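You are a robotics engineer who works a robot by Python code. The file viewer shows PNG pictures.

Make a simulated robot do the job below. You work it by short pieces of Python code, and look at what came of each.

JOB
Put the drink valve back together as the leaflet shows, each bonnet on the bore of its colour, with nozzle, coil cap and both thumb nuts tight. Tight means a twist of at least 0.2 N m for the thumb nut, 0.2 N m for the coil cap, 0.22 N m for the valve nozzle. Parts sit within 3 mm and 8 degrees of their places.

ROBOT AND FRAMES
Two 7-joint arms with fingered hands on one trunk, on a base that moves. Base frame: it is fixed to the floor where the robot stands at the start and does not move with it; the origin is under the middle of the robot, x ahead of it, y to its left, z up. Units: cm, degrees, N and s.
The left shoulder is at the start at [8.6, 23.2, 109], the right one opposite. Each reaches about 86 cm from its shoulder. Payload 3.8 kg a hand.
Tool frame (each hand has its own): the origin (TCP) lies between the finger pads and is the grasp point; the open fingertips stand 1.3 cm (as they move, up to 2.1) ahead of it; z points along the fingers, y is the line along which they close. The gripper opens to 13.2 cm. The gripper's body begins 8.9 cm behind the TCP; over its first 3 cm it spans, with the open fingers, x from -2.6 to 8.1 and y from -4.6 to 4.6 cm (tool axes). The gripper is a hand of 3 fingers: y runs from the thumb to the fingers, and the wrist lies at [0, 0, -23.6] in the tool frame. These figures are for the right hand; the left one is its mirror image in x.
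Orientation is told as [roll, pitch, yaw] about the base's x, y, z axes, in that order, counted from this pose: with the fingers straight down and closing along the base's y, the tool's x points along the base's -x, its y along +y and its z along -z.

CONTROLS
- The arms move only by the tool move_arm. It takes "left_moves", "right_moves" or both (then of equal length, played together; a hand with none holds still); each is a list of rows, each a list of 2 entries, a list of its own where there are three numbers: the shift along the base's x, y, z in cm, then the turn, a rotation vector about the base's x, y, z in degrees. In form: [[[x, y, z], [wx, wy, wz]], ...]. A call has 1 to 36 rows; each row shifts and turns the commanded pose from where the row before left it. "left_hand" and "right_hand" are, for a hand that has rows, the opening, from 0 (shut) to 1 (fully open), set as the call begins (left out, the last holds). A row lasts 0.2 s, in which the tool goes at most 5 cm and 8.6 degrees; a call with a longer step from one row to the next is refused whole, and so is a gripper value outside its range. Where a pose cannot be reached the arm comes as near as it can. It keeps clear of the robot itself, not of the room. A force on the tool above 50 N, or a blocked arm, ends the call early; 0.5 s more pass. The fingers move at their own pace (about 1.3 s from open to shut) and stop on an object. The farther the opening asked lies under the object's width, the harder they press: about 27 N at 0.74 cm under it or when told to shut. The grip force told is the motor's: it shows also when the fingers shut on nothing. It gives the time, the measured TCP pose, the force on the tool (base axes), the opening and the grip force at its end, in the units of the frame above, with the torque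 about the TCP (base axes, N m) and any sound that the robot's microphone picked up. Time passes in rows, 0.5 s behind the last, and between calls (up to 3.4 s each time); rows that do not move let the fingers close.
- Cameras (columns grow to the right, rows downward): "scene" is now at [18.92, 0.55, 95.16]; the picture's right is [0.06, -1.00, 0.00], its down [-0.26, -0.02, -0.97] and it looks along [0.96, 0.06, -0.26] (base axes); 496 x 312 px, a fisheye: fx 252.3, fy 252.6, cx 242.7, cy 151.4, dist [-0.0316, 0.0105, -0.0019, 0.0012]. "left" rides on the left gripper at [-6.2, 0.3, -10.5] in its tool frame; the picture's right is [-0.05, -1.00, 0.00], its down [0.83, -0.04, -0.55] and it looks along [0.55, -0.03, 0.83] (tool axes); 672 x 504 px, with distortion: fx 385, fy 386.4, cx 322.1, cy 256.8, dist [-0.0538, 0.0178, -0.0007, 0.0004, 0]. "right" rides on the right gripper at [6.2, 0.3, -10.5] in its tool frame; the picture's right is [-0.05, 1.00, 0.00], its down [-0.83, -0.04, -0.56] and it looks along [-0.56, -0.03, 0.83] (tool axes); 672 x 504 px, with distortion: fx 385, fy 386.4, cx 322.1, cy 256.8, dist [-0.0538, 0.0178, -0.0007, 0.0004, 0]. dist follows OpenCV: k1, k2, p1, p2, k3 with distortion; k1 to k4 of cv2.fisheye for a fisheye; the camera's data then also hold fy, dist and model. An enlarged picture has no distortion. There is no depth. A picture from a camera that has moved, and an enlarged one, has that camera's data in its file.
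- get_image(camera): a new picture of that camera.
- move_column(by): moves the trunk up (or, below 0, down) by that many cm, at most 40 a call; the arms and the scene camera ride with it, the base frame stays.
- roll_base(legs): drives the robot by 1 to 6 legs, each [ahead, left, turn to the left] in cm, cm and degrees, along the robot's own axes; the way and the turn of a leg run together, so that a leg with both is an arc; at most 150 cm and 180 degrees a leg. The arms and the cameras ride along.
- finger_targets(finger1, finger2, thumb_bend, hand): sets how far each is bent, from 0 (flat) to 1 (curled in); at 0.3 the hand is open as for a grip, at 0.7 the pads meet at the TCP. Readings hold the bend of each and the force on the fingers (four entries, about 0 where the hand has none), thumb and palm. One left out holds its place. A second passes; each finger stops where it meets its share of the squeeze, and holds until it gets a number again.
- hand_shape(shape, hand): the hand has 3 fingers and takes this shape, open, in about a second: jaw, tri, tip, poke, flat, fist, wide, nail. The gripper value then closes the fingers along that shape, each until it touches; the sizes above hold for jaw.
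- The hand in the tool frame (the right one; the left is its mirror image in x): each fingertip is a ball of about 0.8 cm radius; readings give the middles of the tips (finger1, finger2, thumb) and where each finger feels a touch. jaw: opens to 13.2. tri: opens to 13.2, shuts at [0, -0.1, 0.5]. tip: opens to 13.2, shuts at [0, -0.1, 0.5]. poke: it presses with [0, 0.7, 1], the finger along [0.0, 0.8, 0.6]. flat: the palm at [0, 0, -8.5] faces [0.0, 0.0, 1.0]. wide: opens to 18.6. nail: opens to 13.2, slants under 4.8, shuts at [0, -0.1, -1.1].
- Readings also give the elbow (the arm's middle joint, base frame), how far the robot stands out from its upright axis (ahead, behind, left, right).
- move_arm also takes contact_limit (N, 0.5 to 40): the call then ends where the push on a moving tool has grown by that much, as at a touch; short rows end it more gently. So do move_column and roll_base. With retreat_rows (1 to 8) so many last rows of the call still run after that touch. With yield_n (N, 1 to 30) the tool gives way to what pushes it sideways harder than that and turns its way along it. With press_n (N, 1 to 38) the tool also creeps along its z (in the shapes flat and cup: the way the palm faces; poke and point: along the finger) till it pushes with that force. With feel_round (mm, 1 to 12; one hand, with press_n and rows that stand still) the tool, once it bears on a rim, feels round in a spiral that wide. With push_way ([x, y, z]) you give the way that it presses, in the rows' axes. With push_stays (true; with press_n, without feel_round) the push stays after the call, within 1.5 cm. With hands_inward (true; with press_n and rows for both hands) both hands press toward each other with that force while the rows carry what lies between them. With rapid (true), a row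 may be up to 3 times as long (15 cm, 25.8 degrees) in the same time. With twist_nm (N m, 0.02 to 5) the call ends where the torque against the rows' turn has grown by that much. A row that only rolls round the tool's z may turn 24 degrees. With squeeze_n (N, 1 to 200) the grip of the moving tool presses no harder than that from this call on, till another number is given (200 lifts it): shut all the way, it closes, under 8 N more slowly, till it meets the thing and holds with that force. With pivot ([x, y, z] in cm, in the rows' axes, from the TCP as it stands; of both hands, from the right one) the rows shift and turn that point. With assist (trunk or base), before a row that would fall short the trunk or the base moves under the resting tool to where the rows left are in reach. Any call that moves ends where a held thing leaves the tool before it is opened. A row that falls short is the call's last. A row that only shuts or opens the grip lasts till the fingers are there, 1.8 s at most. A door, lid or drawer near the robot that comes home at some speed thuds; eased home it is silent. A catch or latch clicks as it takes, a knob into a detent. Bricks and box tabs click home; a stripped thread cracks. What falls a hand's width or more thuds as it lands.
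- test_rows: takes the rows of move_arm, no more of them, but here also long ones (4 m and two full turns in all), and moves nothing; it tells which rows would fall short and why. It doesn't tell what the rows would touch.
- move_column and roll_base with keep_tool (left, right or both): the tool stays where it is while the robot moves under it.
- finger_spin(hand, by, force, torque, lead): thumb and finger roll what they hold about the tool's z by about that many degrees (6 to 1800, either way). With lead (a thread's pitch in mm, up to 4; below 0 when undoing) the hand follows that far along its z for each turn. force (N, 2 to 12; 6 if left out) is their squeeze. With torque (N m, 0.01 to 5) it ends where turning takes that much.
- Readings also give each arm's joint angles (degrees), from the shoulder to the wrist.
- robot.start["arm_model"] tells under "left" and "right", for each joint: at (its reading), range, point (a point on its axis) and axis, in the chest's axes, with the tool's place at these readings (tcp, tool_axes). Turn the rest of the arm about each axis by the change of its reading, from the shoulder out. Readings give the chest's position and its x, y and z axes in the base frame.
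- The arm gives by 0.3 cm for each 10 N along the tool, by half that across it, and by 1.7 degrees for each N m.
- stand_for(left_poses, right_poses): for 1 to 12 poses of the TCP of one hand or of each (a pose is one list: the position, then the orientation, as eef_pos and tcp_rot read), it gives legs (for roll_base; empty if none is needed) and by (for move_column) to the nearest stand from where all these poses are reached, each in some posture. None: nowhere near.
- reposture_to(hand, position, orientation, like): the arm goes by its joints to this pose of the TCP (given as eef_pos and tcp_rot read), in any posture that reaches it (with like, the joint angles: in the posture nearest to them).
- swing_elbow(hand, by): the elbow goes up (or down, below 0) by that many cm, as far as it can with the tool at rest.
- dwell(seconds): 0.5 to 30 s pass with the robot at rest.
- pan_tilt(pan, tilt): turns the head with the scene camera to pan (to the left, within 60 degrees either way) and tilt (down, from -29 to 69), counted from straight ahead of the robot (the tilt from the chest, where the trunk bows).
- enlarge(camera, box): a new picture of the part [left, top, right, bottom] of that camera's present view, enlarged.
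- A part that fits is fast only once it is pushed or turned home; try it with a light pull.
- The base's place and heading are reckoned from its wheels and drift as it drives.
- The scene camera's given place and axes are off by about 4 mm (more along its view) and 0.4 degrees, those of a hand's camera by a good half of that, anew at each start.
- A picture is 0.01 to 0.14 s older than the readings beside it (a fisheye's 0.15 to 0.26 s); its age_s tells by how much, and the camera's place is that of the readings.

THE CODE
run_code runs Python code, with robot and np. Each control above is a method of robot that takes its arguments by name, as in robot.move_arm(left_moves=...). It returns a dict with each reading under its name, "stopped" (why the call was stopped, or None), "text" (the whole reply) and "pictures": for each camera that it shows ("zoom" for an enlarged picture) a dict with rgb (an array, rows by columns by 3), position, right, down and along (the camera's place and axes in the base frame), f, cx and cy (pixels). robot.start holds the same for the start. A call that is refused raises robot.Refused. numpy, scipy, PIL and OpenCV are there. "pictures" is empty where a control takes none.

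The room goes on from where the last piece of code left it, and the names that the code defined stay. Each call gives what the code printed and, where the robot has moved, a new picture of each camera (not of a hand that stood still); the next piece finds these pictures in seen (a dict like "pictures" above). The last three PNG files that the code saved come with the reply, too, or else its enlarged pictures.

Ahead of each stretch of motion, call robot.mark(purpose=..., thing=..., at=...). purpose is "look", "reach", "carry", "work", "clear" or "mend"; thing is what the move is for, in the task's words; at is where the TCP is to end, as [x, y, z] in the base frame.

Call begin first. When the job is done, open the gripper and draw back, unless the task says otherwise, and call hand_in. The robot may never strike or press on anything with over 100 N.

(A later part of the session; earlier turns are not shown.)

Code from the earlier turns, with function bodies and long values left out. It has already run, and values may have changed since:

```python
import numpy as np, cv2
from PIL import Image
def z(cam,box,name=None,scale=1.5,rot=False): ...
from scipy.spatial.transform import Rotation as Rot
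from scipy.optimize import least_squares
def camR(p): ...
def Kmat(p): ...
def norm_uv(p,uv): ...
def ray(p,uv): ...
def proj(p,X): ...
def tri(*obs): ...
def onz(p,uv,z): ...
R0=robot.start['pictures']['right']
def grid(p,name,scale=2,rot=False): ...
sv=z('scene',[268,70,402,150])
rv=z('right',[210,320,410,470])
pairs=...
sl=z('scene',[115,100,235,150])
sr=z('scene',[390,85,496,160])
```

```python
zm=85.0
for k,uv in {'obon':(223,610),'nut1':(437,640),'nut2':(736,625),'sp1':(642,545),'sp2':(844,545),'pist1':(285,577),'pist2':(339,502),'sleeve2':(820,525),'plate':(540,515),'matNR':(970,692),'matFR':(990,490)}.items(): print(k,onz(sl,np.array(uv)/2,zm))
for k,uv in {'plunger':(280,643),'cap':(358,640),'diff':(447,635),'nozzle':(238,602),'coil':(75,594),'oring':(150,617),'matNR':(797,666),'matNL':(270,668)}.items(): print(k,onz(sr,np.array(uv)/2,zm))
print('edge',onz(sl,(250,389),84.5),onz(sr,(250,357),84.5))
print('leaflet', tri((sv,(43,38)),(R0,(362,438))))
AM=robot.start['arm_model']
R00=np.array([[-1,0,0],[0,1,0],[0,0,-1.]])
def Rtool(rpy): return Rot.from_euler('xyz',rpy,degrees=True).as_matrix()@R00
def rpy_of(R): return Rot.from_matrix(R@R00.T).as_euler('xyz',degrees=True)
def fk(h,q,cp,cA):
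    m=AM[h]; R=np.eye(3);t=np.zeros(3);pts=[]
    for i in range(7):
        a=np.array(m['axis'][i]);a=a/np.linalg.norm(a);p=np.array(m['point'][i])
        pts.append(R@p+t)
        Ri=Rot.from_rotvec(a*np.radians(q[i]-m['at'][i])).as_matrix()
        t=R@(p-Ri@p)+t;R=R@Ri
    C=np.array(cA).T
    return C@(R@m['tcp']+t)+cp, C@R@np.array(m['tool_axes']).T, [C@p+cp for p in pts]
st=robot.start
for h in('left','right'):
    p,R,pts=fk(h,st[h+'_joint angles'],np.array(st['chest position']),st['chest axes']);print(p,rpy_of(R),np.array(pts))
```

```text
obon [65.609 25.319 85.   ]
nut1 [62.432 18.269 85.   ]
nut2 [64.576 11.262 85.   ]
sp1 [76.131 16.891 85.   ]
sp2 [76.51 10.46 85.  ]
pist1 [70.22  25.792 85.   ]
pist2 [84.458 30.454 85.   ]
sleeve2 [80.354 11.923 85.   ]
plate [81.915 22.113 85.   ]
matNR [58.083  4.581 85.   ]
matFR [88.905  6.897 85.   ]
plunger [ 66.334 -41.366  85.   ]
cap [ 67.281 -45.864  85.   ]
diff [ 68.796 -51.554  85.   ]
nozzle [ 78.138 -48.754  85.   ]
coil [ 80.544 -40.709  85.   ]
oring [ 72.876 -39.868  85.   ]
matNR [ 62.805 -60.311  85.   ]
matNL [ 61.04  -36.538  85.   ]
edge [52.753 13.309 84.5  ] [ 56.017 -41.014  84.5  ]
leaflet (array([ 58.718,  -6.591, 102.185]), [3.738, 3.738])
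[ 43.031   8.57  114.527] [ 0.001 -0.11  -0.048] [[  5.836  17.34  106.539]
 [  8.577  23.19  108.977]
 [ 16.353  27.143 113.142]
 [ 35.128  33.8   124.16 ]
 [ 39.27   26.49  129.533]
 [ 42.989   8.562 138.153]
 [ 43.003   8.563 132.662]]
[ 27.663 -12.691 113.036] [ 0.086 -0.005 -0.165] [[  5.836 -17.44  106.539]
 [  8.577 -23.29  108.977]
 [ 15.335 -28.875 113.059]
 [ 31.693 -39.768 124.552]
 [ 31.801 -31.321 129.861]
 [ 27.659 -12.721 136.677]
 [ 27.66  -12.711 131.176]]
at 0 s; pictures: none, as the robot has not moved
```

```python
def ik(h,pos,R,cp,cA,q0,w=0.02):
    rg=np.array(AM[h]['range']); mid=rg.mean(1); half=(rg[:,1]-rg[:,0])/2
    def f(q):
        p,Rq,_=fk(h,q,cp,cA)
        return np.r_[p-pos, np.degrees(Rot.from_matrix(Rq@R.T).as_rotvec())*0.3, w*5*((q-mid)/half)**4]
    s=least_squares(f,np.clip(q0,rg[:,0]+1,rg[:,1]-1),bounds=(rg[:,0],rg[:,1]))
    return s.x,np.linalg.norm(s.fun[:6])
def Rz(a): return Rot.from_euler('z',a,degrees=True).as_matrix()
base=np.array([27,-9,0]);hd=3.5
for dz,bow in((0,26.8),(10,26.8)):
  cp=Rz(hd)@np.array([4.05,0,107.44+dz])+base; cA=(Rz(hd)@Rot.from_euler('y',bow,degrees=True).as_matrix()).T
  print('dz',dz)
  for h,P,yaws in [('left',[62.4,18.3,87],(0,90,-90)),('left',[84.5,30.5,87],(0,90,-90)),('left',[86,11,87],(0,90,-90)),('left',[69.4,-10,104],(0,90,-90)),('left',[69.4,-10,93],(0,90,-90)),('right',[66,-41,89],(0,90,-90)),('right',[80,-49,89],(0,90,-90)),('right',[70,-19,104],(0,90,-90)),('right',[70,-22,94],(0,90,-90))]:
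    for y in yaws:
        q0=np.array(st[h+'_joint angles'])
        q,e=ik(h,np.array(P),Rtool([0,0,y]),cp,cA,q0); print(h,P,y,q.round(0),round(e,2))
```

```text
dz 0
left [62.4, 18.3, 87] 0 [109.  93. -78. 137. -81.  81. -25.] 0.0
left [62.4, 18.3, 87] 90 [109.  93. -78. 137. -81.  81.  65.] 0.0
left [62.4, 18.3, 87] -90 [ 108.   93.  -77.  137.  -81.   81. -115.] 0.0
left [84.5, 30.5, 87] 0 [116.  75. -91.  76. -76.  82. -69.] 0.0
left [84.5, 30.5, 87] 90 [116.  75. -92.  76. -76.  82.  21.] 0.0
left [84.5, 30.5, 87] -90 [ 111.   75.  -84.   76.  -79.   85. -158.] 0.0
left [86, 11, 87] 0 [122.  55. -93.  78. -75.  81. -47.] 0.0
left [86, 11, 87] 90 [122.  55. -93.  78. -75.  81.  43.] 0.0
left [86, 11, 87] -90 [ 120.   55.  -89.   78.  -77.   82. -136.] 0.0
left [69.4, -10, 104] 0 [144.  41. -82.  93. -60.  92. -10.] 0.0
left [69.4, -10, 104] 90 [144.  41. -82.  93. -60.  92.  80.] 0.0
left [69.4, -10, 104] -90 [ 144.   41.  -81.   93.  -60.   92. -100.] 0.0
left [69.4, -10, 93] 0 [134.  39. -85. 102. -71.  82.  -4.] 0.0
left [69.4, -10, 93] 90 [134.  40. -85. 102. -71.  82.  86.] 0.0
left [69.4, -10, 93] -90 [134.  39. -85. 102. -71.  82. -94.] 0.0
right [66, -41, 89] 0 [ 51. 106. -19. 130. 104. -84. -39.] 0.0
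right [66, -41, 89] 90 [  50.  106.  -17.  130.  104.  -85. -128.] 0.0
right [66, -41, 89] -90 [ 51. 106. -19. 130. 104. -84.  51.] 0.0
right [80, -49, 89] 0 [109.  96. -84.  95. 103. -84. -63.] 0.0
right [80, -49, 89] 90 [ 104.   95.  -77.   95.  102.  -85. -153.] 0.0
right [80, -49, 89] -90 [109.  96. -84.  95. 103. -84.  27.] 0.0
right [70, -19, 104] 0 [140.  68. -81. 111. 120. -95. -12.] 0.0
right [70, -19, 104] 90 [ 139.   68.  -80.  111.  120.  -95. -102.] 0.0
right [70, -19, 104] -90 [140.  68. -81. 111. 120. -95.  78.] 0.0
right [70, -22, 94] 0 [128.  73. -84. 122. 109. -85. -12.] 0.0
right [70, -22, 94] 90 [ 128.   73.  -84.  122.  109.  -86. -102.] 0.0
right [70, -22, 94] -90 [128.  73. -84. 122. 109. -85.  78.] 0.0
dz 10
left [62.4, 18.3, 87] 0 [ 91.  86. -78. 135. -99.  74. -21.] 0.0
left [62.4, 18.3, 87] 90 [ 91.  86. -78. 135. -99.  74.  69.] 0.0
left [62.4, 18.3, 87] -90 [  93.   87.  -80.  135.  -99.   73. -111.] 0.0
left [84.5, 30.5, 87] 0 [102.  71. -86.  74. -82.  74. -68.] 0.0
left [84.5, 30.5, 87] 90 [102.  71. -86.  74. -82.  74.  21.] 0.0
left [84.5, 30.5, 87] -90 [  98.   71.  -80.   74.  -85.   76. -158.] 0.0
left [86, 11, 87] 0 [110.  52. -90.  76. -84.  74. -46.] 0.0
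left [86, 11, 87] 90 [110.  52. -90.  76. -84.  74.  44.] 0.0
left [86, 11, 87] -90 [ 109.   52.  -88.   76.  -85.   75. -135.] 0.0
left [69.4, -10, 104] 0 [135.  40. -85. 101. -70.  83.  -5.] 0.0
left [69.4, -10, 104] 90 [135.  40. -85. 101. -70.  83.  85.] 0.0
left [69.4, -10, 104] -90 [135.  40. -85. 101. -70.  83. -95.] 0.0
left [69.4, -10, 93] 0 [124.  36. -90. 104. -82.  76.  -1.] 0.0
left [69.4, -10, 93] 90 [124.  36. -90. 104. -82.  75.  89.] 0.0
left [69.4, -10, 93] -90 [124.  36. -90. 104. -83.  76. -91.] 0.0
right [66, -41, 89] 0 [ 50.  98. -33. 131.  88. -76. -35.] 0.0
right [66, -41, 89] 90 [  50.   99.  -34.  131.   88.  -76. -125.] 0.0
right [66, -41, 89] -90 [ 50.  98. -33. 131.  88. -76.  55.] 0.0
right [80, -49, 89] 0 [ 91.  91. -76.  95.  97. -73. -62.] 0.0
right [80, -49, 89] 90 [  85.   91.  -69.   94.   95.  -75. -152.] 0.0
right [80, -49, 89] -90 [ 91.  91. -76.  95.  97. -73.  28.] 0.0
right [70, -19, 104] 0 [129.  68. -84. 119. 109. -85.  -8.] 0.0
right [70, -19, 104] 90 [129.  68. -84. 120. 109. -85. -98.] 0.0
right [70, -19, 104] -90 [129.  68. -84. 119. 109. -85.  82.] 0.0
right [70, -22, 94] 0 [116.  70. -87. 124.  95. -77.  -8.] 0.0
right [70, -22, 94] 90 [116.  70. -87. 124.  95. -77. -98.] 0.0
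right [70, -22, 94] -90 [116.  70. -87. 124.  95. -77.  82.] 0.0
at 0 s; pictures: none, as the robot has not moved
```

```python
LOG=[]
def brief(r,hs=('left','right')):
    print('t',r.get('time_s'),'stopped:',r.get('stopped'))
    for h in hs:
        if h+'_eef_pos' in r:
            print(h,'pos',r[h+'_eef_pos'],'rot',r[h+'_tcp_rot'],'F',r[h+'_contact_force'],'T',r[h+'_torque'],'w',r[h+'_width'],'g',r[h+'_grasp_force'])
robot.mark(purpose='reach',thing='drink valve and its parts (stand at the table)',at=[52,-20,113])
r=robot.roll_base(legs=[[24,-9.5,3.4]])
print(r['text']); last=r
```

```text
time_s: 2.2
left_eef_pos: [66.72, 2.36, 114.39]
left_tcp_rot: [0.0, 0.0, 3.6]
left_contact_force: [0.0, 0.4, 0.5]
left_torque: [-0.01, 0.0, -0.02]
left_width: 13.19
left_grasp_force: 0.1
left_shape: jaw
left_bend: [0.3, 0.3, 0.3]
left_finger forces: [0.1, 0.1, 0.0, 0.1, 0.0, 0.0]
left_fingertips: [[-1.19, 7.38, 0.54], [1.15, 7.43, 0.55], [-0.02, -7.55, 0.5]]
left_joint angles: [138.5, 54.9, -60.8, 91.8, -60.7, 115.2, -11.7]
left_elbow: [57.51, 27.03, 124.17]
right_eef_pos: [52.71, -19.86, 112.92]
right_tcp_rot: [0.0, -0.1, 3.4]
right_contact_force: [0.1, -0.1, 0.0]
right_torque: [0.03, -0.02, 0.02]
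right_width: 13.18
right_grasp_force: 0.0
right_shape: jaw
right_bend: [0.3, 0.3, 0.3]
right_finger forces: [0.0, 0.1, 0.0, 0.1, 0.0, 0.1]
right_fingertips: [[1.27, 7.4, 0.49], [-1.13, 7.44, 0.48], [-0.01, -7.49, 0.38]]
right_joint angles: [138.5, 66.3, -48.4, 122.1, 138.8, -109.6, 12.7]
right_elbow: [58.46, -46.6, 124.71]
trunk travel left (down, up): [-37.5, 10.7]
robot x, y, heading: [24.24, -8.63, 3.5]
stands out: [51.9, 28.0, 41.0, 47.1]
chest position: [28.46, -8.71, 107.3]
chest axes: [[0.8909, 0.0549, -0.4509], [-0.0614, 0.9981, 0.0003], [0.4501, 0.0274, 0.8925]]
head pan, tilt: [3.4, 15.1]
at 2 s; pictures: scene, right, left
```

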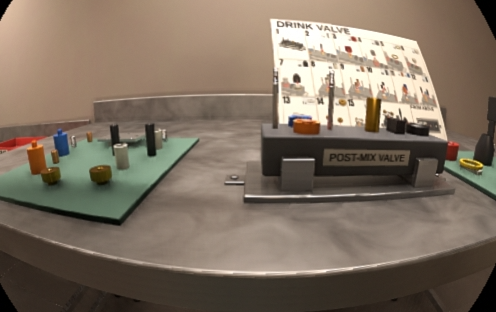

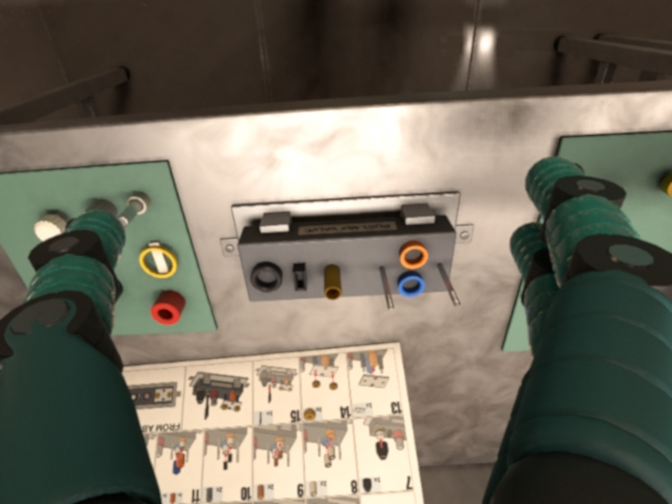

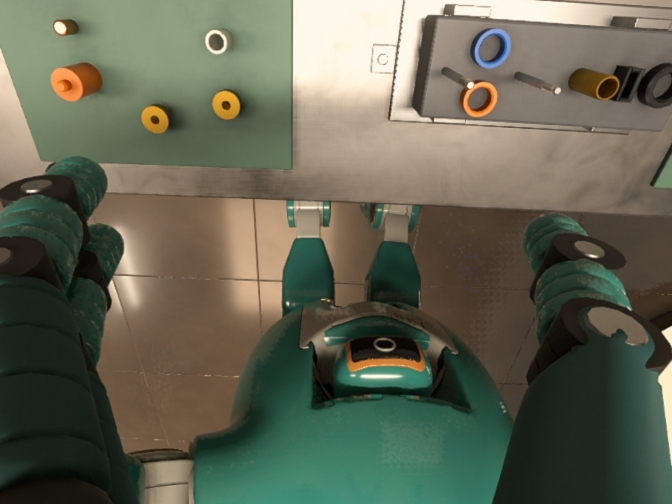

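```python
DB={}
cur={k:seen[k] for k in seen}
def state_of(r): return {k:v for k,v in r.items() if k not in('pictures','text')}
def base_pic(cam):
    p=robot.get_image(camera=cam)['pictures'][cam]; cur[cam]=p; return p
def snap(cam,X,half,name=None,fresh=False):
    p=base_pic(cam) if fresh else cur[cam]
    X=np.array(X,float); u=proj(p,X)[0]; d=(X-p['position'])@p['along']
    H,W=p['rgb'].shape[:2]
    if cam=='scene': s=half/np.linalg.norm(X-p['position'])*p['f']; sx=sy=s
    else: sy=half/d*p['f']; sx=sy*4/3
    b=[max(0,u[0]-sx),max(0,u[1]-sy),min(W,u[0]+sx),min(H,u[1]+sy)]
    q=robot.enlarge(camera=cam,box=[int(round(v)) for v in b])['pictures']['zoom']
    q=dict(q); q['cam']=cam; q['state']=state_of(last)
    if name: DB[name]=q
    return q
def show(p,name,scale=1.5,circ=(),pts=(),crop=None,gamma=None):
    im=p['rgb']
    if gamma: im=(255*(im/255.)**gamma).astype(np.uint8)
    im=cv2.resize(im,None,fx=scale,fy=scale,interpolation=cv2.INTER_CUBIC).copy()
    for c in circ:
        C,rad=np.array(c[0],float),c[1]; col=c[2] if len(c)>2 else (0,255,0)
        t=np.linspace(0,2*np.pi,48,endpoint=False); P=C+rad*np.c_[np.cos(t),np.sin(t),0*t]
        for u in (proj(p,P)+.5)*scale-.5:
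            if abs(u).max()<5000: cv2.circle(im,(int(round(u[0])),int(round(u[1]))),1,col,-1)
    for X in pts:
        u=((proj(p,X)[0]+.5)*scale-.5).round().astype(int); cv2.drawMarker(im,(int(u[0]),int(u[1])),(0,255,255),cv2.MARKER_CROSS,12,1)
    if name: Image.fromarray(im).save(name)
    return im
for c in('scene','left','right'): print(c,cur[c]['position'])
snap('left',[69.5,-10.5,93],5.5,'L1a'); snap('right',[69.5,-10.5,93],5.5,'R1a'); snap('scene',[69.5,-10.5,93],5.5,'S1a')
snap('left',[70.2,-22,92],5,'L1b'); snap('right',[70.2,-22,92],5,'R1b'); snap('scene',[70.2,-22,92],5.5,'S1b')
show(DB['L1a'],'a.png');show(DB['R1a'],'b.png');show(DB['S1a'],'c.png',2)
```

```text
scene [43.15 -7.18 95.14]
left [ 73.05   2.93 124.95]
right [ 46.56 -19.81 123.4 ]
at 2 s; pictures: a.png, b.png, c.png
```

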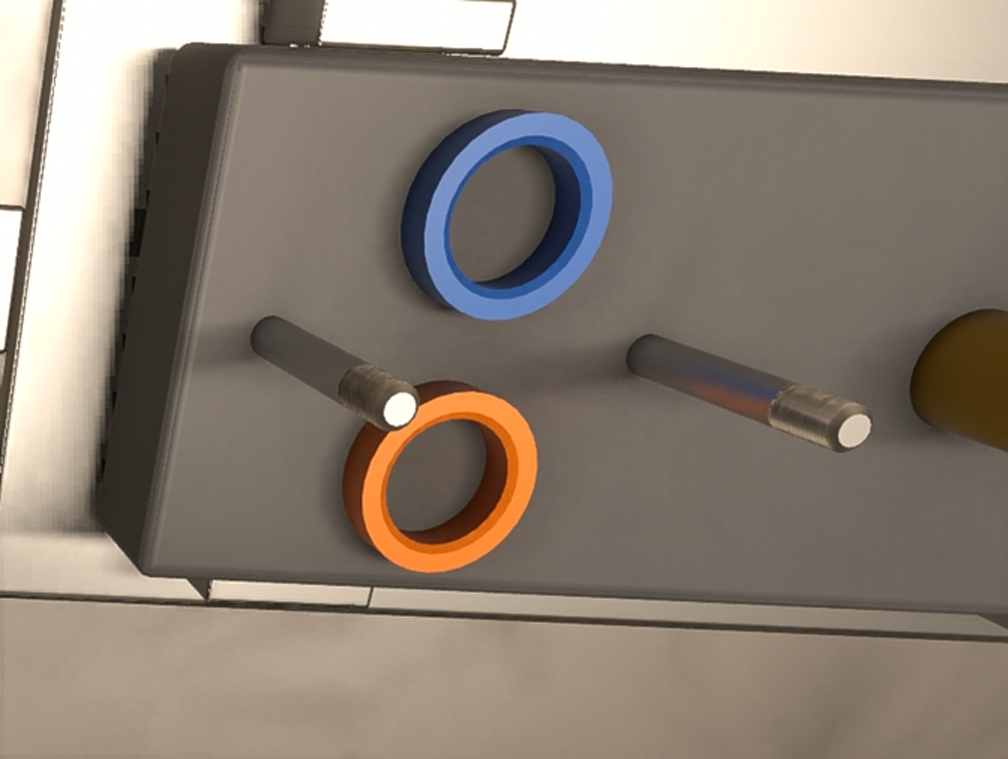

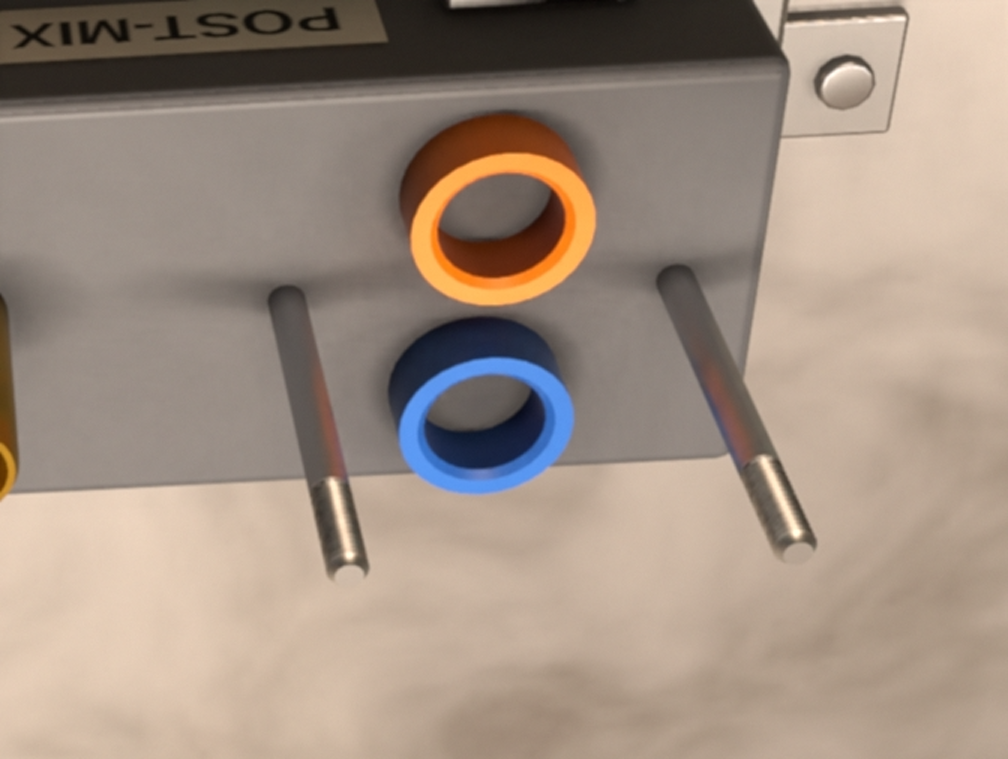

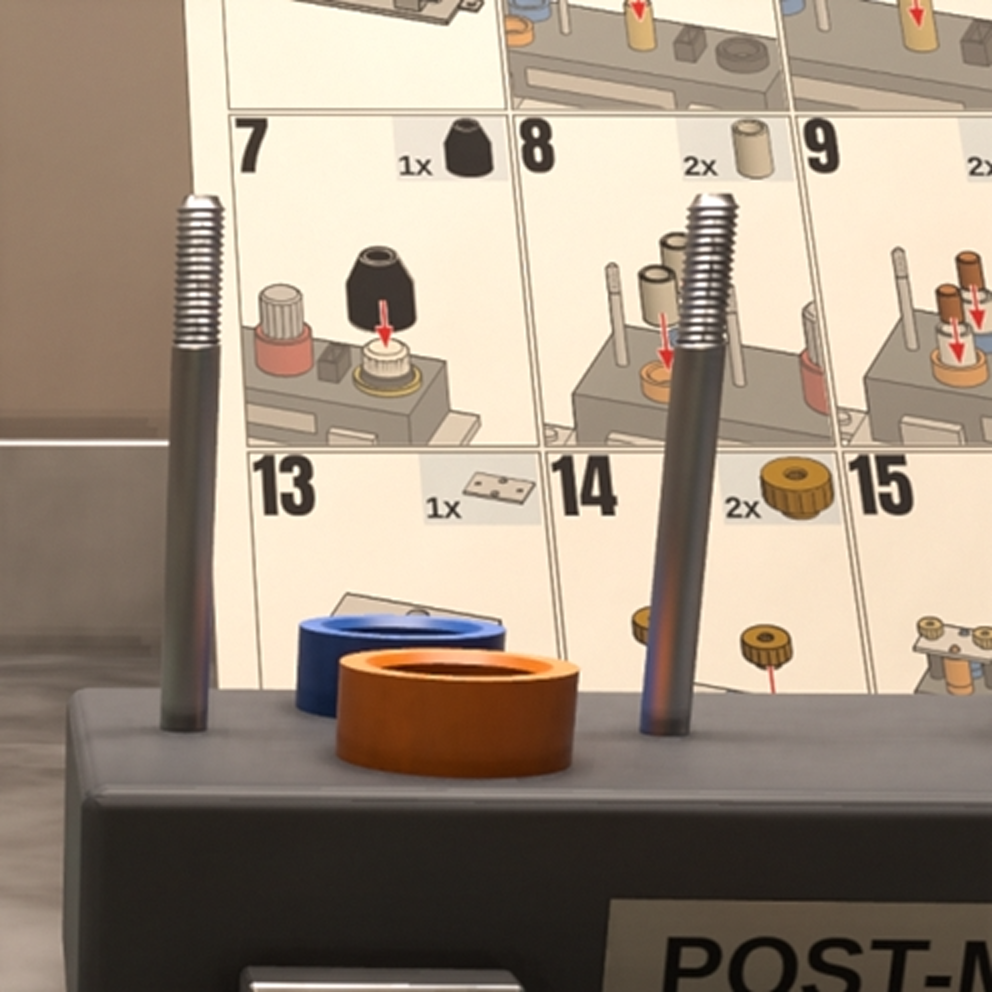

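```python
show(DB['L1b'],'a.png',gamma=.7);show(DB['R1b'],'b.png',gamma=.7);show(DB['S1b'],'c.png',2,gamma=.7)
```

```text
at 2 s; pictures: a.png, b.png, c.png
```

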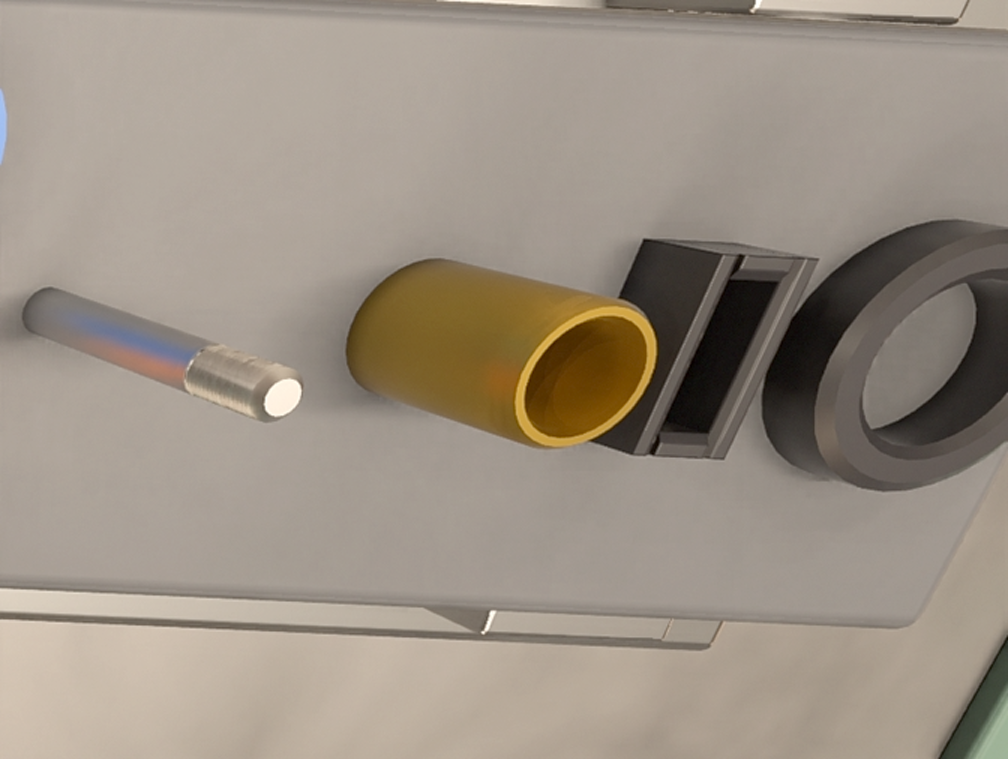

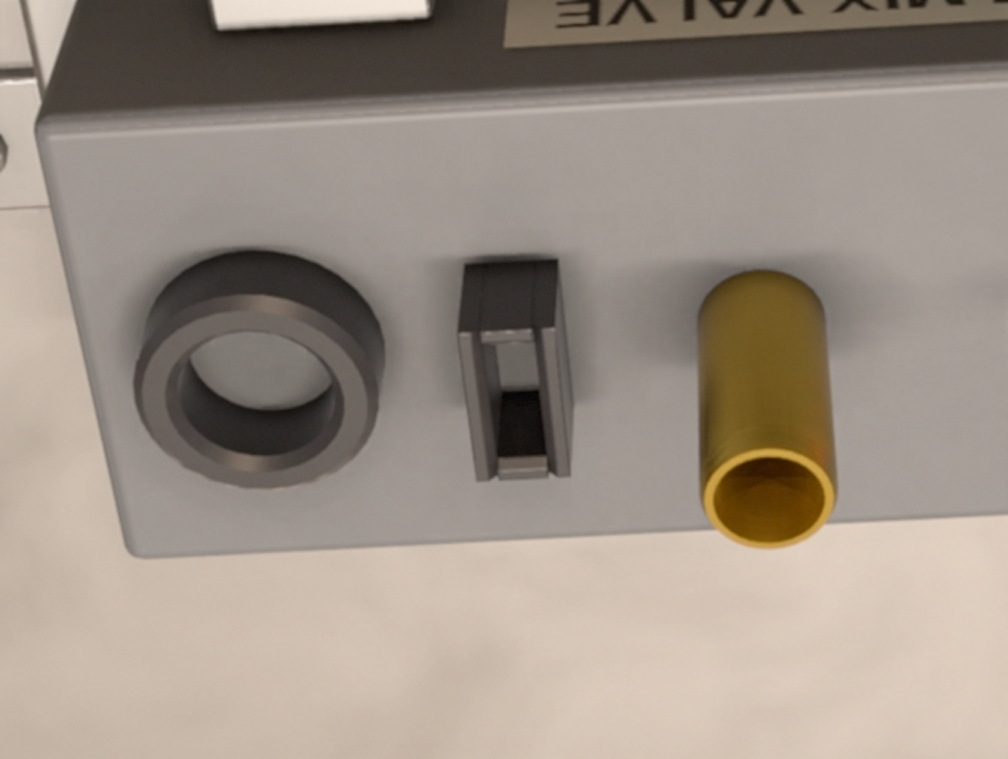

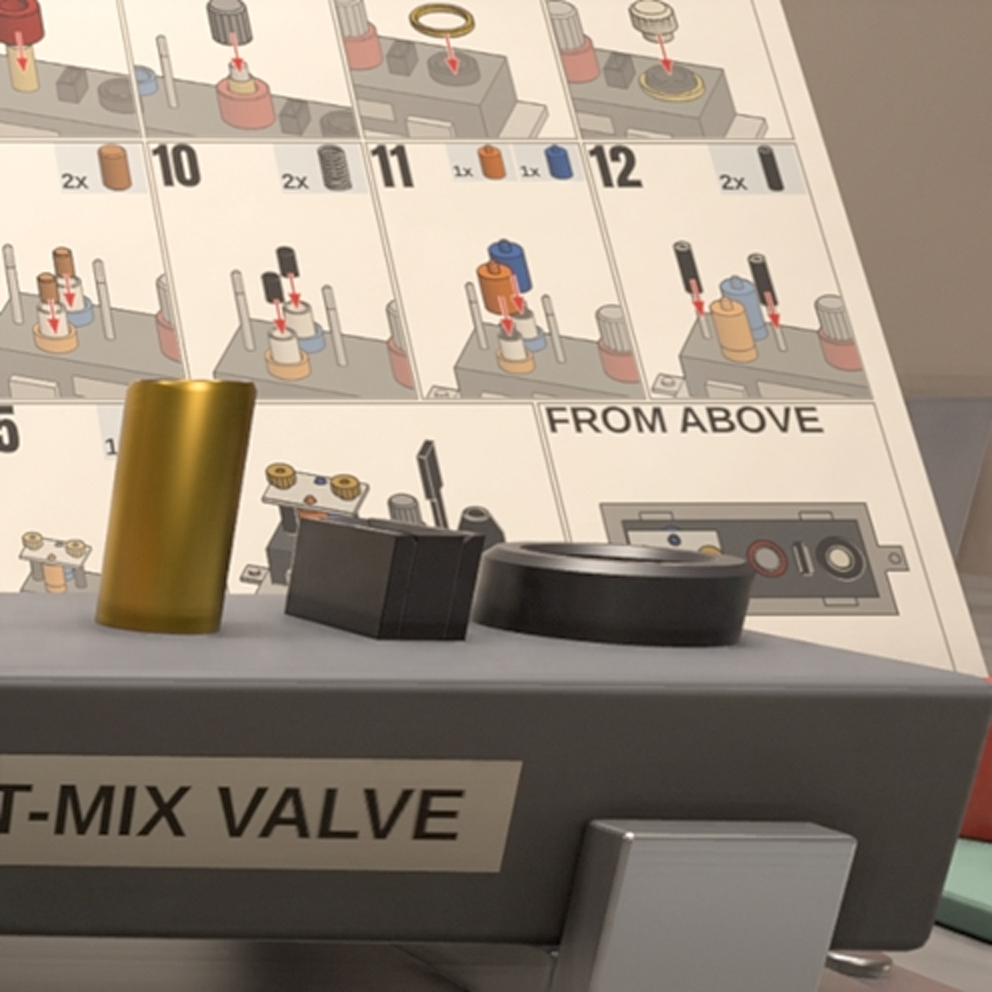

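```python
from scipy.ndimage import map_coordinates, gaussian_filter
def px(u,s): return (np.array(u,float)+.5)/s-.5
def edges(p,U,N,w,sig=1.0,pol=0,ch=None):
    im=p.setdefault('_sm',{}).get(sig)
    if im is None:
        im=gaussian_filter((p['rgb']/255.)**0.7*255,(sig,sig,0)); p['_sm'][sig]=im
    s=np.arange(-w,w+.01,.25); P=U[:,None,:]+s[None,:,None]*N[:,None,:]
    v=np.stack([map_coordinates(im[...,c],[P[...,1],P[...,0]],order=1,mode='nearest') for c in range(3)],-1)
    g=np.gradient(v,.25,axis=1)
    if ch is not None: m=g@np.array(ch,float)
    elif pol: m=g.sum(-1)*pol/1.7
    else: m=np.linalg.norm(g,axis=-1)
    m2=gaussian_filter(m,(0,2))
    i=np.argmax(m2*(1-0.3*(s/w)**2),1); H,W=im.shape[:2]
    E=U+s[i][:,None]*N; ok=(i>0)&(i<len(s)-1)&(E[:,0]>2)&(E[:,0]<W-3)&(E[:,1]>2)&(E[:,1]<H-3)
    return E,m2[np.arange(len(i)),i]*ok
def cpts(C,r,t): return np.array(C,float)+r*np.c_[np.cos(t),np.sin(t),0*t]
def fitc(p,C,r,w=5,fixr=False,arc=None,pol=0,ch=None,its=3,thr=2,verbose=False):
    t=np.radians(np.arange(0,360,3.)) if arc is None else np.radians(np.concatenate([np.arange(a,b,2.) for a,b in arc]))
    C=np.array(C,float)
    for it in range(its):
        U=proj(p,cpts(C,r,t)); T=proj(p,cpts(C,r,t+.01))-U; N=np.c_[T[:,1],-T[:,0]]; N/=np.linalg.norm(N,axis=1)[:,None]
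        N*=np.sign(((proj(p,cpts(C,r*1.01,t))-U)*N).sum(1))[:,None]
        E,m=edges(p,U,N,w if it==0 else max(2.5,w/2),pol=pol,ch=ch); ok=m>thr
        def f(x): return ((proj(p,cpts([x[0],x[1],C[2]],r if fixr else x[2],t[ok]))-E[ok])*N[ok]).sum(1)
        s=least_squares(f,[C[0],C[1],r],loss='cauchy',f_scale=.5)
        C=np.array([s.x[0],s.x[1],C[2]]); r=r if fixr else s.x[2]
    q=float(np.mean(np.abs(s.fun)<1)*ok.mean())
    return C,round(float(r),3),round(q,2)
pk={'studL':dict(L1a=(399,410),R1a=(798,553),S1a=(201,196)),'studR':dict(L1a=(854,431),R1a=(349,574),S1a=(716,194)),
'orange':dict(L1a=(449,481),R1a=(503,229),S1a=(460,665)),'blue':dict(L1a=(518,216),R1a=(486,425),S1a=(403,627)),
'tube':dict(L1b=(586,376),R1b=(769,498),S1b=(192,384)),'boss':dict(R1b=(256,389),S1b=(617,556))}
F={}
for k,d in pk.items():
    X,e=tri(*[(DB[n],px(u,2 if n[0]=='S' else 1.5)) for n,u in d.items()]); F[k]=X; print(k,X,e)
for k,rs in {'orange':(1.3,1.0),'blue':(1.3,1.0),'tube':(.85,.72),'boss':(1.4,1.1)}.items():
    for n,u in pk[k].items():
        if n[0]=='S': continue
        for r0 in rs: print(k,n,fitc(DB[n],onz(DB[n],px(u,1.5),F[k][2]),r0,w=4))
```

```text
studL [69.47  -7.449 97.064] [0.172, 0.157, 0.056]
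studR [ 69.904 -13.499  97.088] [0.235, 0.2, 0.081]
orange [ 67.836 -10.61   91.718] [0.193, 0.183, 0.049]
blue [ 71.586 -10.349  91.684] [0.214, 0.202, 0.043]
tube [ 70.312 -18.734  94.448] [0.292, 0.222, 0.118]
boss [ 70.54  -25.364  91.758] [0.025, 0.025]
orange L1a (array([ 67.873, -10.805,  91.718]), 1.383, 0.97)
orange L1a (array([ 67.893, -10.753,  91.718]), 0.961, 1.0)
orange R1a (array([ 67.773, -10.45 ,  91.718]), 1.364, 1.0)
orange R1a (array([ 67.691, -10.487,  91.718]), 0.936, 1.0)
blue L1a (array([ 71.651, -10.551,  91.684]), 1.383, 1.0)
blue L1a (array([ 71.704, -10.474,  91.684]), 1.005, 0.68)
blue R1a (array([ 71.497, -10.182,  91.684]), 1.358, 1.0)
blue R1a (array([ 71.407, -10.219,  91.684]), 0.938, 1.0)
tube L1b (array([ 70.347, -19.081,  94.448]), 0.833, 0.97)
tube L1b (array([ 70.345, -19.079,  94.448]), 0.721, 1.0)
tube R1b (array([ 70.212, -18.536,  94.448]), 0.812, 1.0)
tube R1b (array([ 70.229, -18.534,  94.448]), 0.699, 1.0)
boss R1b (array([ 70.6  , -25.341,  91.758]), 1.356, 0.42)
boss R1b (array([ 70.646, -25.351,  91.758]), 1.048, 0.88)
at 2 s; pictures: none, as the robot has not moved
```

```python
MIR=np.diag([-1,1,1.])
ms=[];mr=[]
for s_,pics in((robot.start,robot.start['pictures']),(last,cur)):
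    for h in('right','left'):
        p=pics[h]
        for src in('read','fk'):
            if src=='read': t,R=np.array(s_[h+'_eef_pos']),Rtool(s_[h+'_tcp_rot'])
            else: t,R,_=fk(h,s_[h+'_joint angles'],np.array(s_['chest position']),s_['chest axes'])
            o=R.T@(p['position']-t); M=R.T@camR(p)
            if h=='left': o=MIR@o; M=MIR@M@MIR
            print(h,src,o,Rot.from_matrix(M).as_rotvec(degrees=True)); ms.append(o);mr.append(M)
Mo=np.mean(ms,0);Mr=Rot.from_matrix(mr).mean().as_matrix();print(Mo,Mr.T)
snap('right',[66.3,-41.4,87],5,'R1c'); snap('right',[77,-40,86],6.5,'R1d')
snap('left',[64,15,86],5,'L1c'); snap('left',[68,25,87],6,'L1d')
show(DB['R1c'],'a.png');show(DB['R1d'],'b.png');show(DB['L1c'],'c.png')
```

```text
right read [  6.18    0.166 -10.449] [-25.915 -27.465  90.054]
right fk [  6.233   0.349 -10.454] [-26.01  -27.355  90.027]
left read [  6.38   0.29 -10.6 ] [-25.819 -27.334  90.089]
left fk [  6.309   0.355 -10.462] [-25.899 -27.433  90.117]
right read [  6.118   0.415 -10.491] [-25.958 -27.179  90.034]
right fk [  6.262   0.446 -10.53 ] [-25.913 -27.284  89.913]
left read [  6.353   0.171 -10.56 ] [-25.968 -27.295  89.888]
left fk [  6.248   0.262 -10.581] [-26.005 -27.37   89.899]
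[  6.26    0.307 -10.516] [[-0.052  0.999  0.   ]
 [-0.83  -0.043 -0.556]
 [-0.555 -0.029  0.831]]
at 2 s; pictures: a.png, b.png, c.png
```

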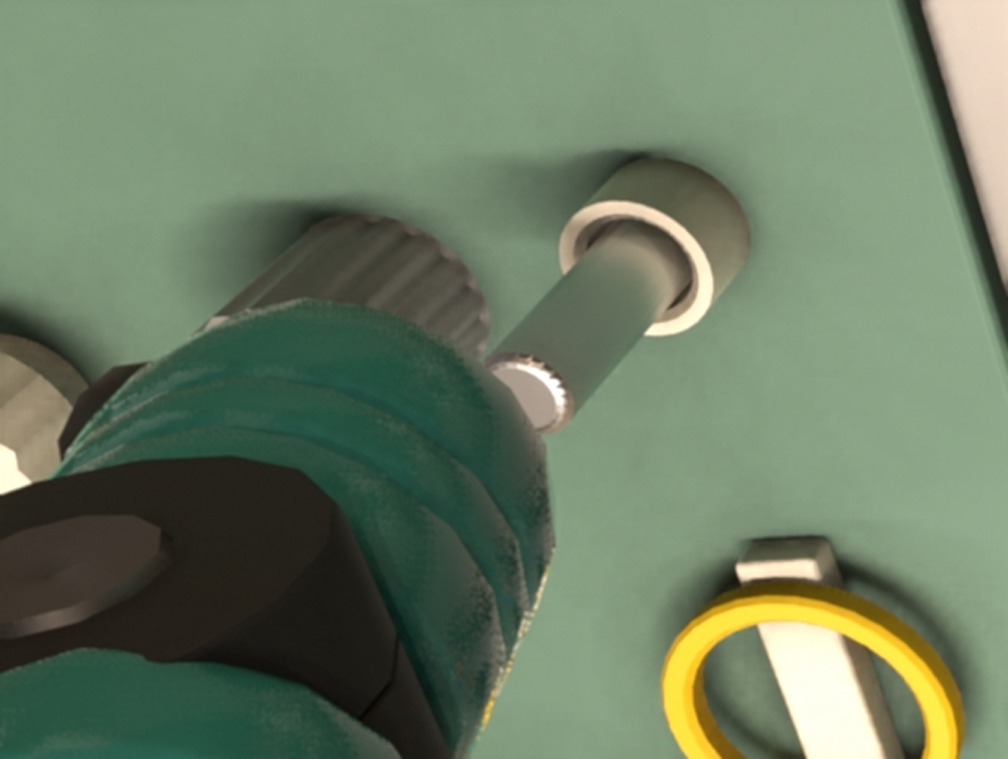

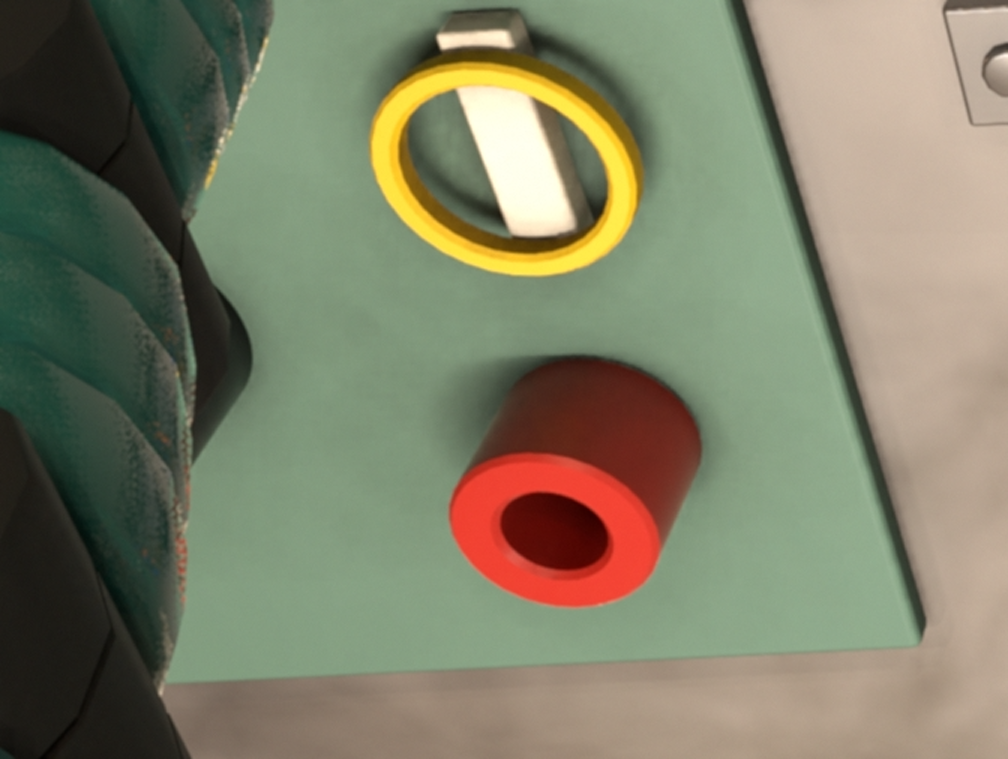

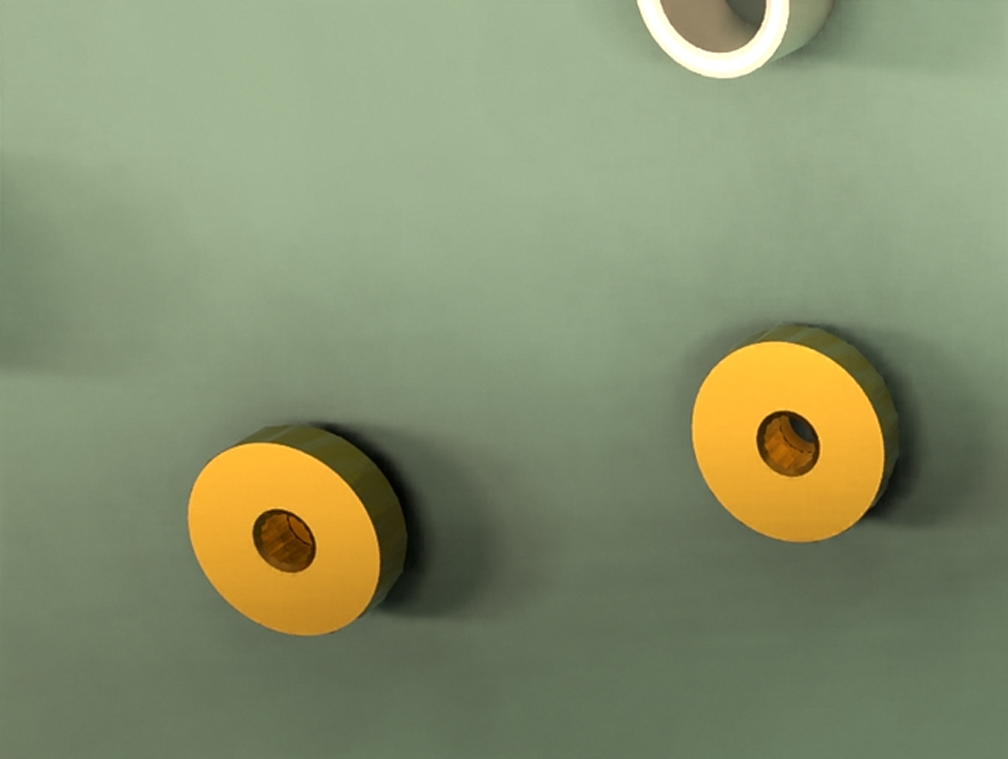

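```python
Mo=np.array([6.24,0.31,-10.51])
MO={'right':Mo,'left':MIR@Mo}; MR={'right':Mr,'left':MIR@Mr@MIR}
def tool_from_pic(h,p):
    U,_,Vt=np.linalg.svd(camR(p)); R=U@Vt@MR[h].T; return np.array(p['position'])-R@MO[h],R
def pose(h,fresh=False):
    return tool_from_pic(h,base_pic(h) if fresh else cur[h])
def after(r,h=None,quiet=False):
    global last
    last=r; LOG.append(state_of(r))
    for c in ('scene','left','right'):
        if c in r.get('pictures',{}): cur[c]=r['pictures'][c]
        elif h is None or c in(h,'scene'): base_pic(c)
    if not quiet:
        for hh in ([h] if h else ['left','right']):
            p,R=pose(hh)
            print('t=%.1f'%r['time_s'],hh,p.round(2),rpy_of(R).round(1),'F',r[hh+'_contact_force'],'T',r[hh+'_torque'],'w',r[hh+'_width'],'g',r[hh+'_grasp_force'],'ff',r[hh+'_finger forces'],'| stop:',r['stopped'], ('| SOUND '+str([v for k,v in r.items() if 'sound' in k or 'heard' in k])) if any('sound' in k or 'heard' in k for k in r) else '')
    return r
def plan(p0,R0,wps,R1=None,v=4.0,w=8.0,rot_span=None,blend=2.5,acc=2.5,dyaw=None):
    P=[np.array(p0,float)]+[np.array(x,float) for x in wps]
    D=[P[0]]; seg=[0]
    for i in range(1,len(P)):
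        a=D[-1]
        if i<len(P)-1:
            l1=np.linalg.norm(P[i]-P[i-1]);l2=np.linalg.norm(P[i+1]-P[i]); b=min(blend,l1*.5,l2*.5)
            e=P[i]+(P[i-1]-P[i])*b/max(l1,1e-6); g=P[i]+(P[i+1]-P[i])*b/max(l2,1e-6)
            for t in np.linspace(0,1,41)[1:]: D.append(a+(e-a)*t)
            for k,t in enumerate(np.linspace(0,1,21)[1:]):
                D.append((1-t)**2*e+2*t*(1-t)*P[i]+t*t*g)
                if k==9: seg.append(len(D)-1)
        else:
            for t in np.linspace(0,1,41)[1:]: D.append(a+(P[i]-a)*t)
            seg.append(len(D)-1)
    D=np.array(D); s=np.r_[0,np.cumsum(np.linalg.norm(np.diff(D,axis=0),axis=1)+1e-6)]
    if R1 is None: rv=np.zeros(3);dy=0
    else:
        dy=dyaw if dyaw is not None else (rpy_of(R1)[2]-rpy_of(R0)[2]+180)%360-180
        rv=Rot.from_matrix(R1@(Rz(dy)@R0).T).as_rotvec(degrees=True)
    i0,i1=(0,len(seg)-1) if rot_span is None else rot_span
    fr=np.clip((s-s[seg[i0]])/(s[seg[i1]]-s[seg[i0]]),0,1)
    ang=np.hypot(dy,np.linalg.norm(rv))
    u=np.r_[0,np.cumsum(np.maximum(np.diff(s)/v,np.diff(fr)*ang/w))]
    L=u[-1]; n=max(1,int(np.ceil(L+acc if L>acc else 2*np.sqrt(L*acc))))
    tt=(np.arange(n)+.5); vel=np.minimum(1,np.minimum(tt,n-tt)/acc); uu=np.r_[0,np.cumsum(vel)]; uu*=L/uu[-1]
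    X=np.stack([np.interp(uu,u,D[:,k]) for k in range(3)],1); f=np.interp(uu,u,fr)
    Rs=[Rot.from_rotvec(rv*a,degrees=True).as_matrix()@Rz(dy*a) for a in f]
    return [[(X[i+1]-X[i]).round(4).tolist(),Rot.from_matrix(Rs[i+1]@Rs[i].T).as_rotvec(degrees=True).round(4).tolist()] for i in range(n)]
def go(h,wps,yaw=None,hand=None,test=False,R1=None,tail=0,quiet=False,**kw):
    pk_={k:kw.pop(k) for k in('v','w','rot_span','blend','acc','dyaw') if k in kw}
    p,R=pose(h)
    if yaw is not None: R1=Rtool([0,0,yaw])
    rows=plan(p,R,wps,R1,**pk_)+[[[0,0,0],[0,0,0]]]*tail
    if test: print(len(rows),robot.test_rows(**{h+'_moves':rows})['text']); return
    a={h+'_moves':rows}
    if hand is not None: a[h+'_hand']=hand
    return after(robot.move_arm(**a,**kw),h,quiet)
go('right',[[66.3,-41.4,99]],yaw=93.5,test=True)
robot.mark(purpose='reach',thing='plunger',at=[66.3,-41.4,89.2])
r=after(robot.hand_shape(shape='tip',hand='right'),'right'); print(r['right_fingertips'],r['right_bend'])
r=go('right',[[66.3,-41.4,99]],yaw=93.5,hand=0.5)
print(r['text'],r['pictures'].keys())
```

```text
14 every row is in reach
right fingertips at the last pose, as now bent (base frame): [[58.8, -43.1, 98.6], [58.7, -40.7, 98.6], [73.6, -41.0, 98.7]]
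t=3.1 right [ 52.76 -19.7  112.91] [ 0.1 -0.   3.4] F [-0.4, -0.5, 0.7] T [-0.02, -0.04, 0.0] w 13.18 g 0.0 ff [0.0, 0.0, 0.1, 0.0, 0.1, 0.0] | stop: None 
[[1.27, 7.4, 0.49], [-1.13, 7.44, 0.48], [-0.01, -7.49, 0.38]] [0.3, 0.3, 0.3]
t=6.2 right [ 66.36 -41.5   98.97] [ 0.  -0.1 93.5] F [-0.7, 0.8, -0.1] T [0.03, 0.0, 0.0] w 6.54 g 0.1 ff [0.0, 0.0, 0.0, 0.0, 0.1, 0.0] | stop: None 
time_s: 6.2
left_eef_pos: [66.68, 2.38, 114.43]
left_tcp_rot: [0.0, -0.1, 3.6]
left_contact_force: [0.4, 0.6, 0.2]
left_torque: [-0.03, 0.01, -0.01]
left_width: 13.19
left_grasp_force: 0.1
left_shape: jaw
left_bend: [0.3, 0.3, 0.3]
left_finger forces: [0.0, 0.0, 0.1, 0.0, 0.0, 0.0]
left_fingertips: [[-1.19, 7.38, 0.54], [1.15, 7.43, 0.55], [-0.02, -7.55, 0.5]]
left_joint angles: [138.4, 54.9, -60.9, 91.8, -60.7, 115.1, -11.8]
left_elbow: [57.19, 27.07, 124.09]
right_eef_pos: [66.4, -41.42, 99.09]
right_tcp_rot: [0.0, -0.3, 93.6]
right_contact_force: [-0.7, 0.8, -0.1]
right_torque: [0.03, 0.0, 0.0]
right_width: 6.54
right_grasp_force: 0.1
right_shape: tip
right_bend: [0.5, 0.5, 0.5]
right_finger forces: [0.0, 0.0, 0.0, 0.0, 0.1, 0.0]
right_fingertips: [[1.2, 4.08, 0.46], [-1.19, 4.12, 0.47], [0.01, -4.25, 0.39]]
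right_joint angles: [90.5, 103.5, -41.4, 118.7, 112.3, -100.6, -135.5]
right_elbow: [44.97, -61.38, 115.71]
right joints allow a turn about the tool's z of: [300.0, -30.0]
trunk travel left (down, up): [-37.5, 10.7]
robot x, y, heading: [24.28, -8.64, 3.5]
stands out: [51.8, 28.0, 41.0, 60.9]
chest position: [28.37, -8.57, 107.5]
chest axes: [[0.8917, 0.0549, -0.4494], [-0.0615, 0.9981, 0.0], [0.4485, 0.0276, 0.8934]]
head pan, tilt: [3.4, 15.1] dict_keys([])
at 6 s; pictures: scene, right
```

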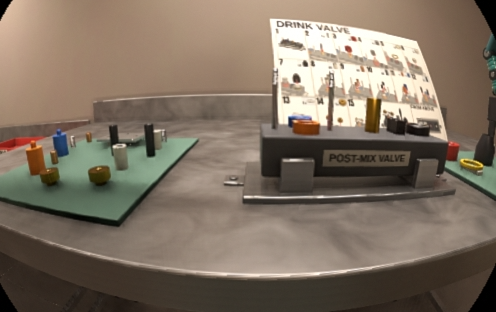

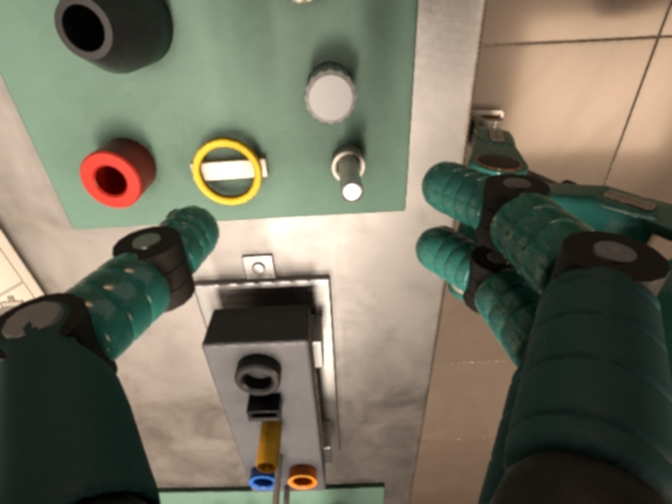

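```python
robot.mark(purpose='look',thing='parts on the right mat',at=[66.3,-41.4,99])
after(robot.pan_tilt(pan=-35,tilt=15),None)
snap('right',[66.5,-43,88],3.6,'R2a'); snap('right',[77,-40.5,86.5],4.6,'R2b'); snap('right',[70,-20,92],6.5,'R2c'); snap('right',[78,-48.5,88],3.5,'R2d')
snap('scene',[67,-45,87],7,'S2a'); snap('scene',[77,-42,87],7,'S2b');snap('scene',[69.5,-10.5,93],5.5,'S2c');snap('scene',[70.2,-22,92],5.5,'S2d');snap('scene',[66.3,-41.4,102],9,'S2e')
show(DB['R2a'],'a.png');show(DB['R2b'],'b.png');show(DB['R2c'],'c.png')
```

```text
t=7.7 left [ 66.8    2.26 114.47] [-0.  -0.   3.5] F [0.4, 0.2, 0.1] T [-0.04, 0.02, -0.04] w 13.19 g 0.0 ff [0.1, 0.0, 0.0, 0.0, 0.1, 0.0] | stop: None 
t=7.7 right [ 66.27 -41.51  98.98] [-0.  -0.1 93.4] F [0.1, -0.3, 0.2] T [-0.04, -0.03, 0.01] w 6.54 g 0.0 ff [0.0, 0.0, 0.1, 0.0, 0.1, 0.1] | stop: None
at 8 s; pictures: scene, a.png, b.png, c.png
```

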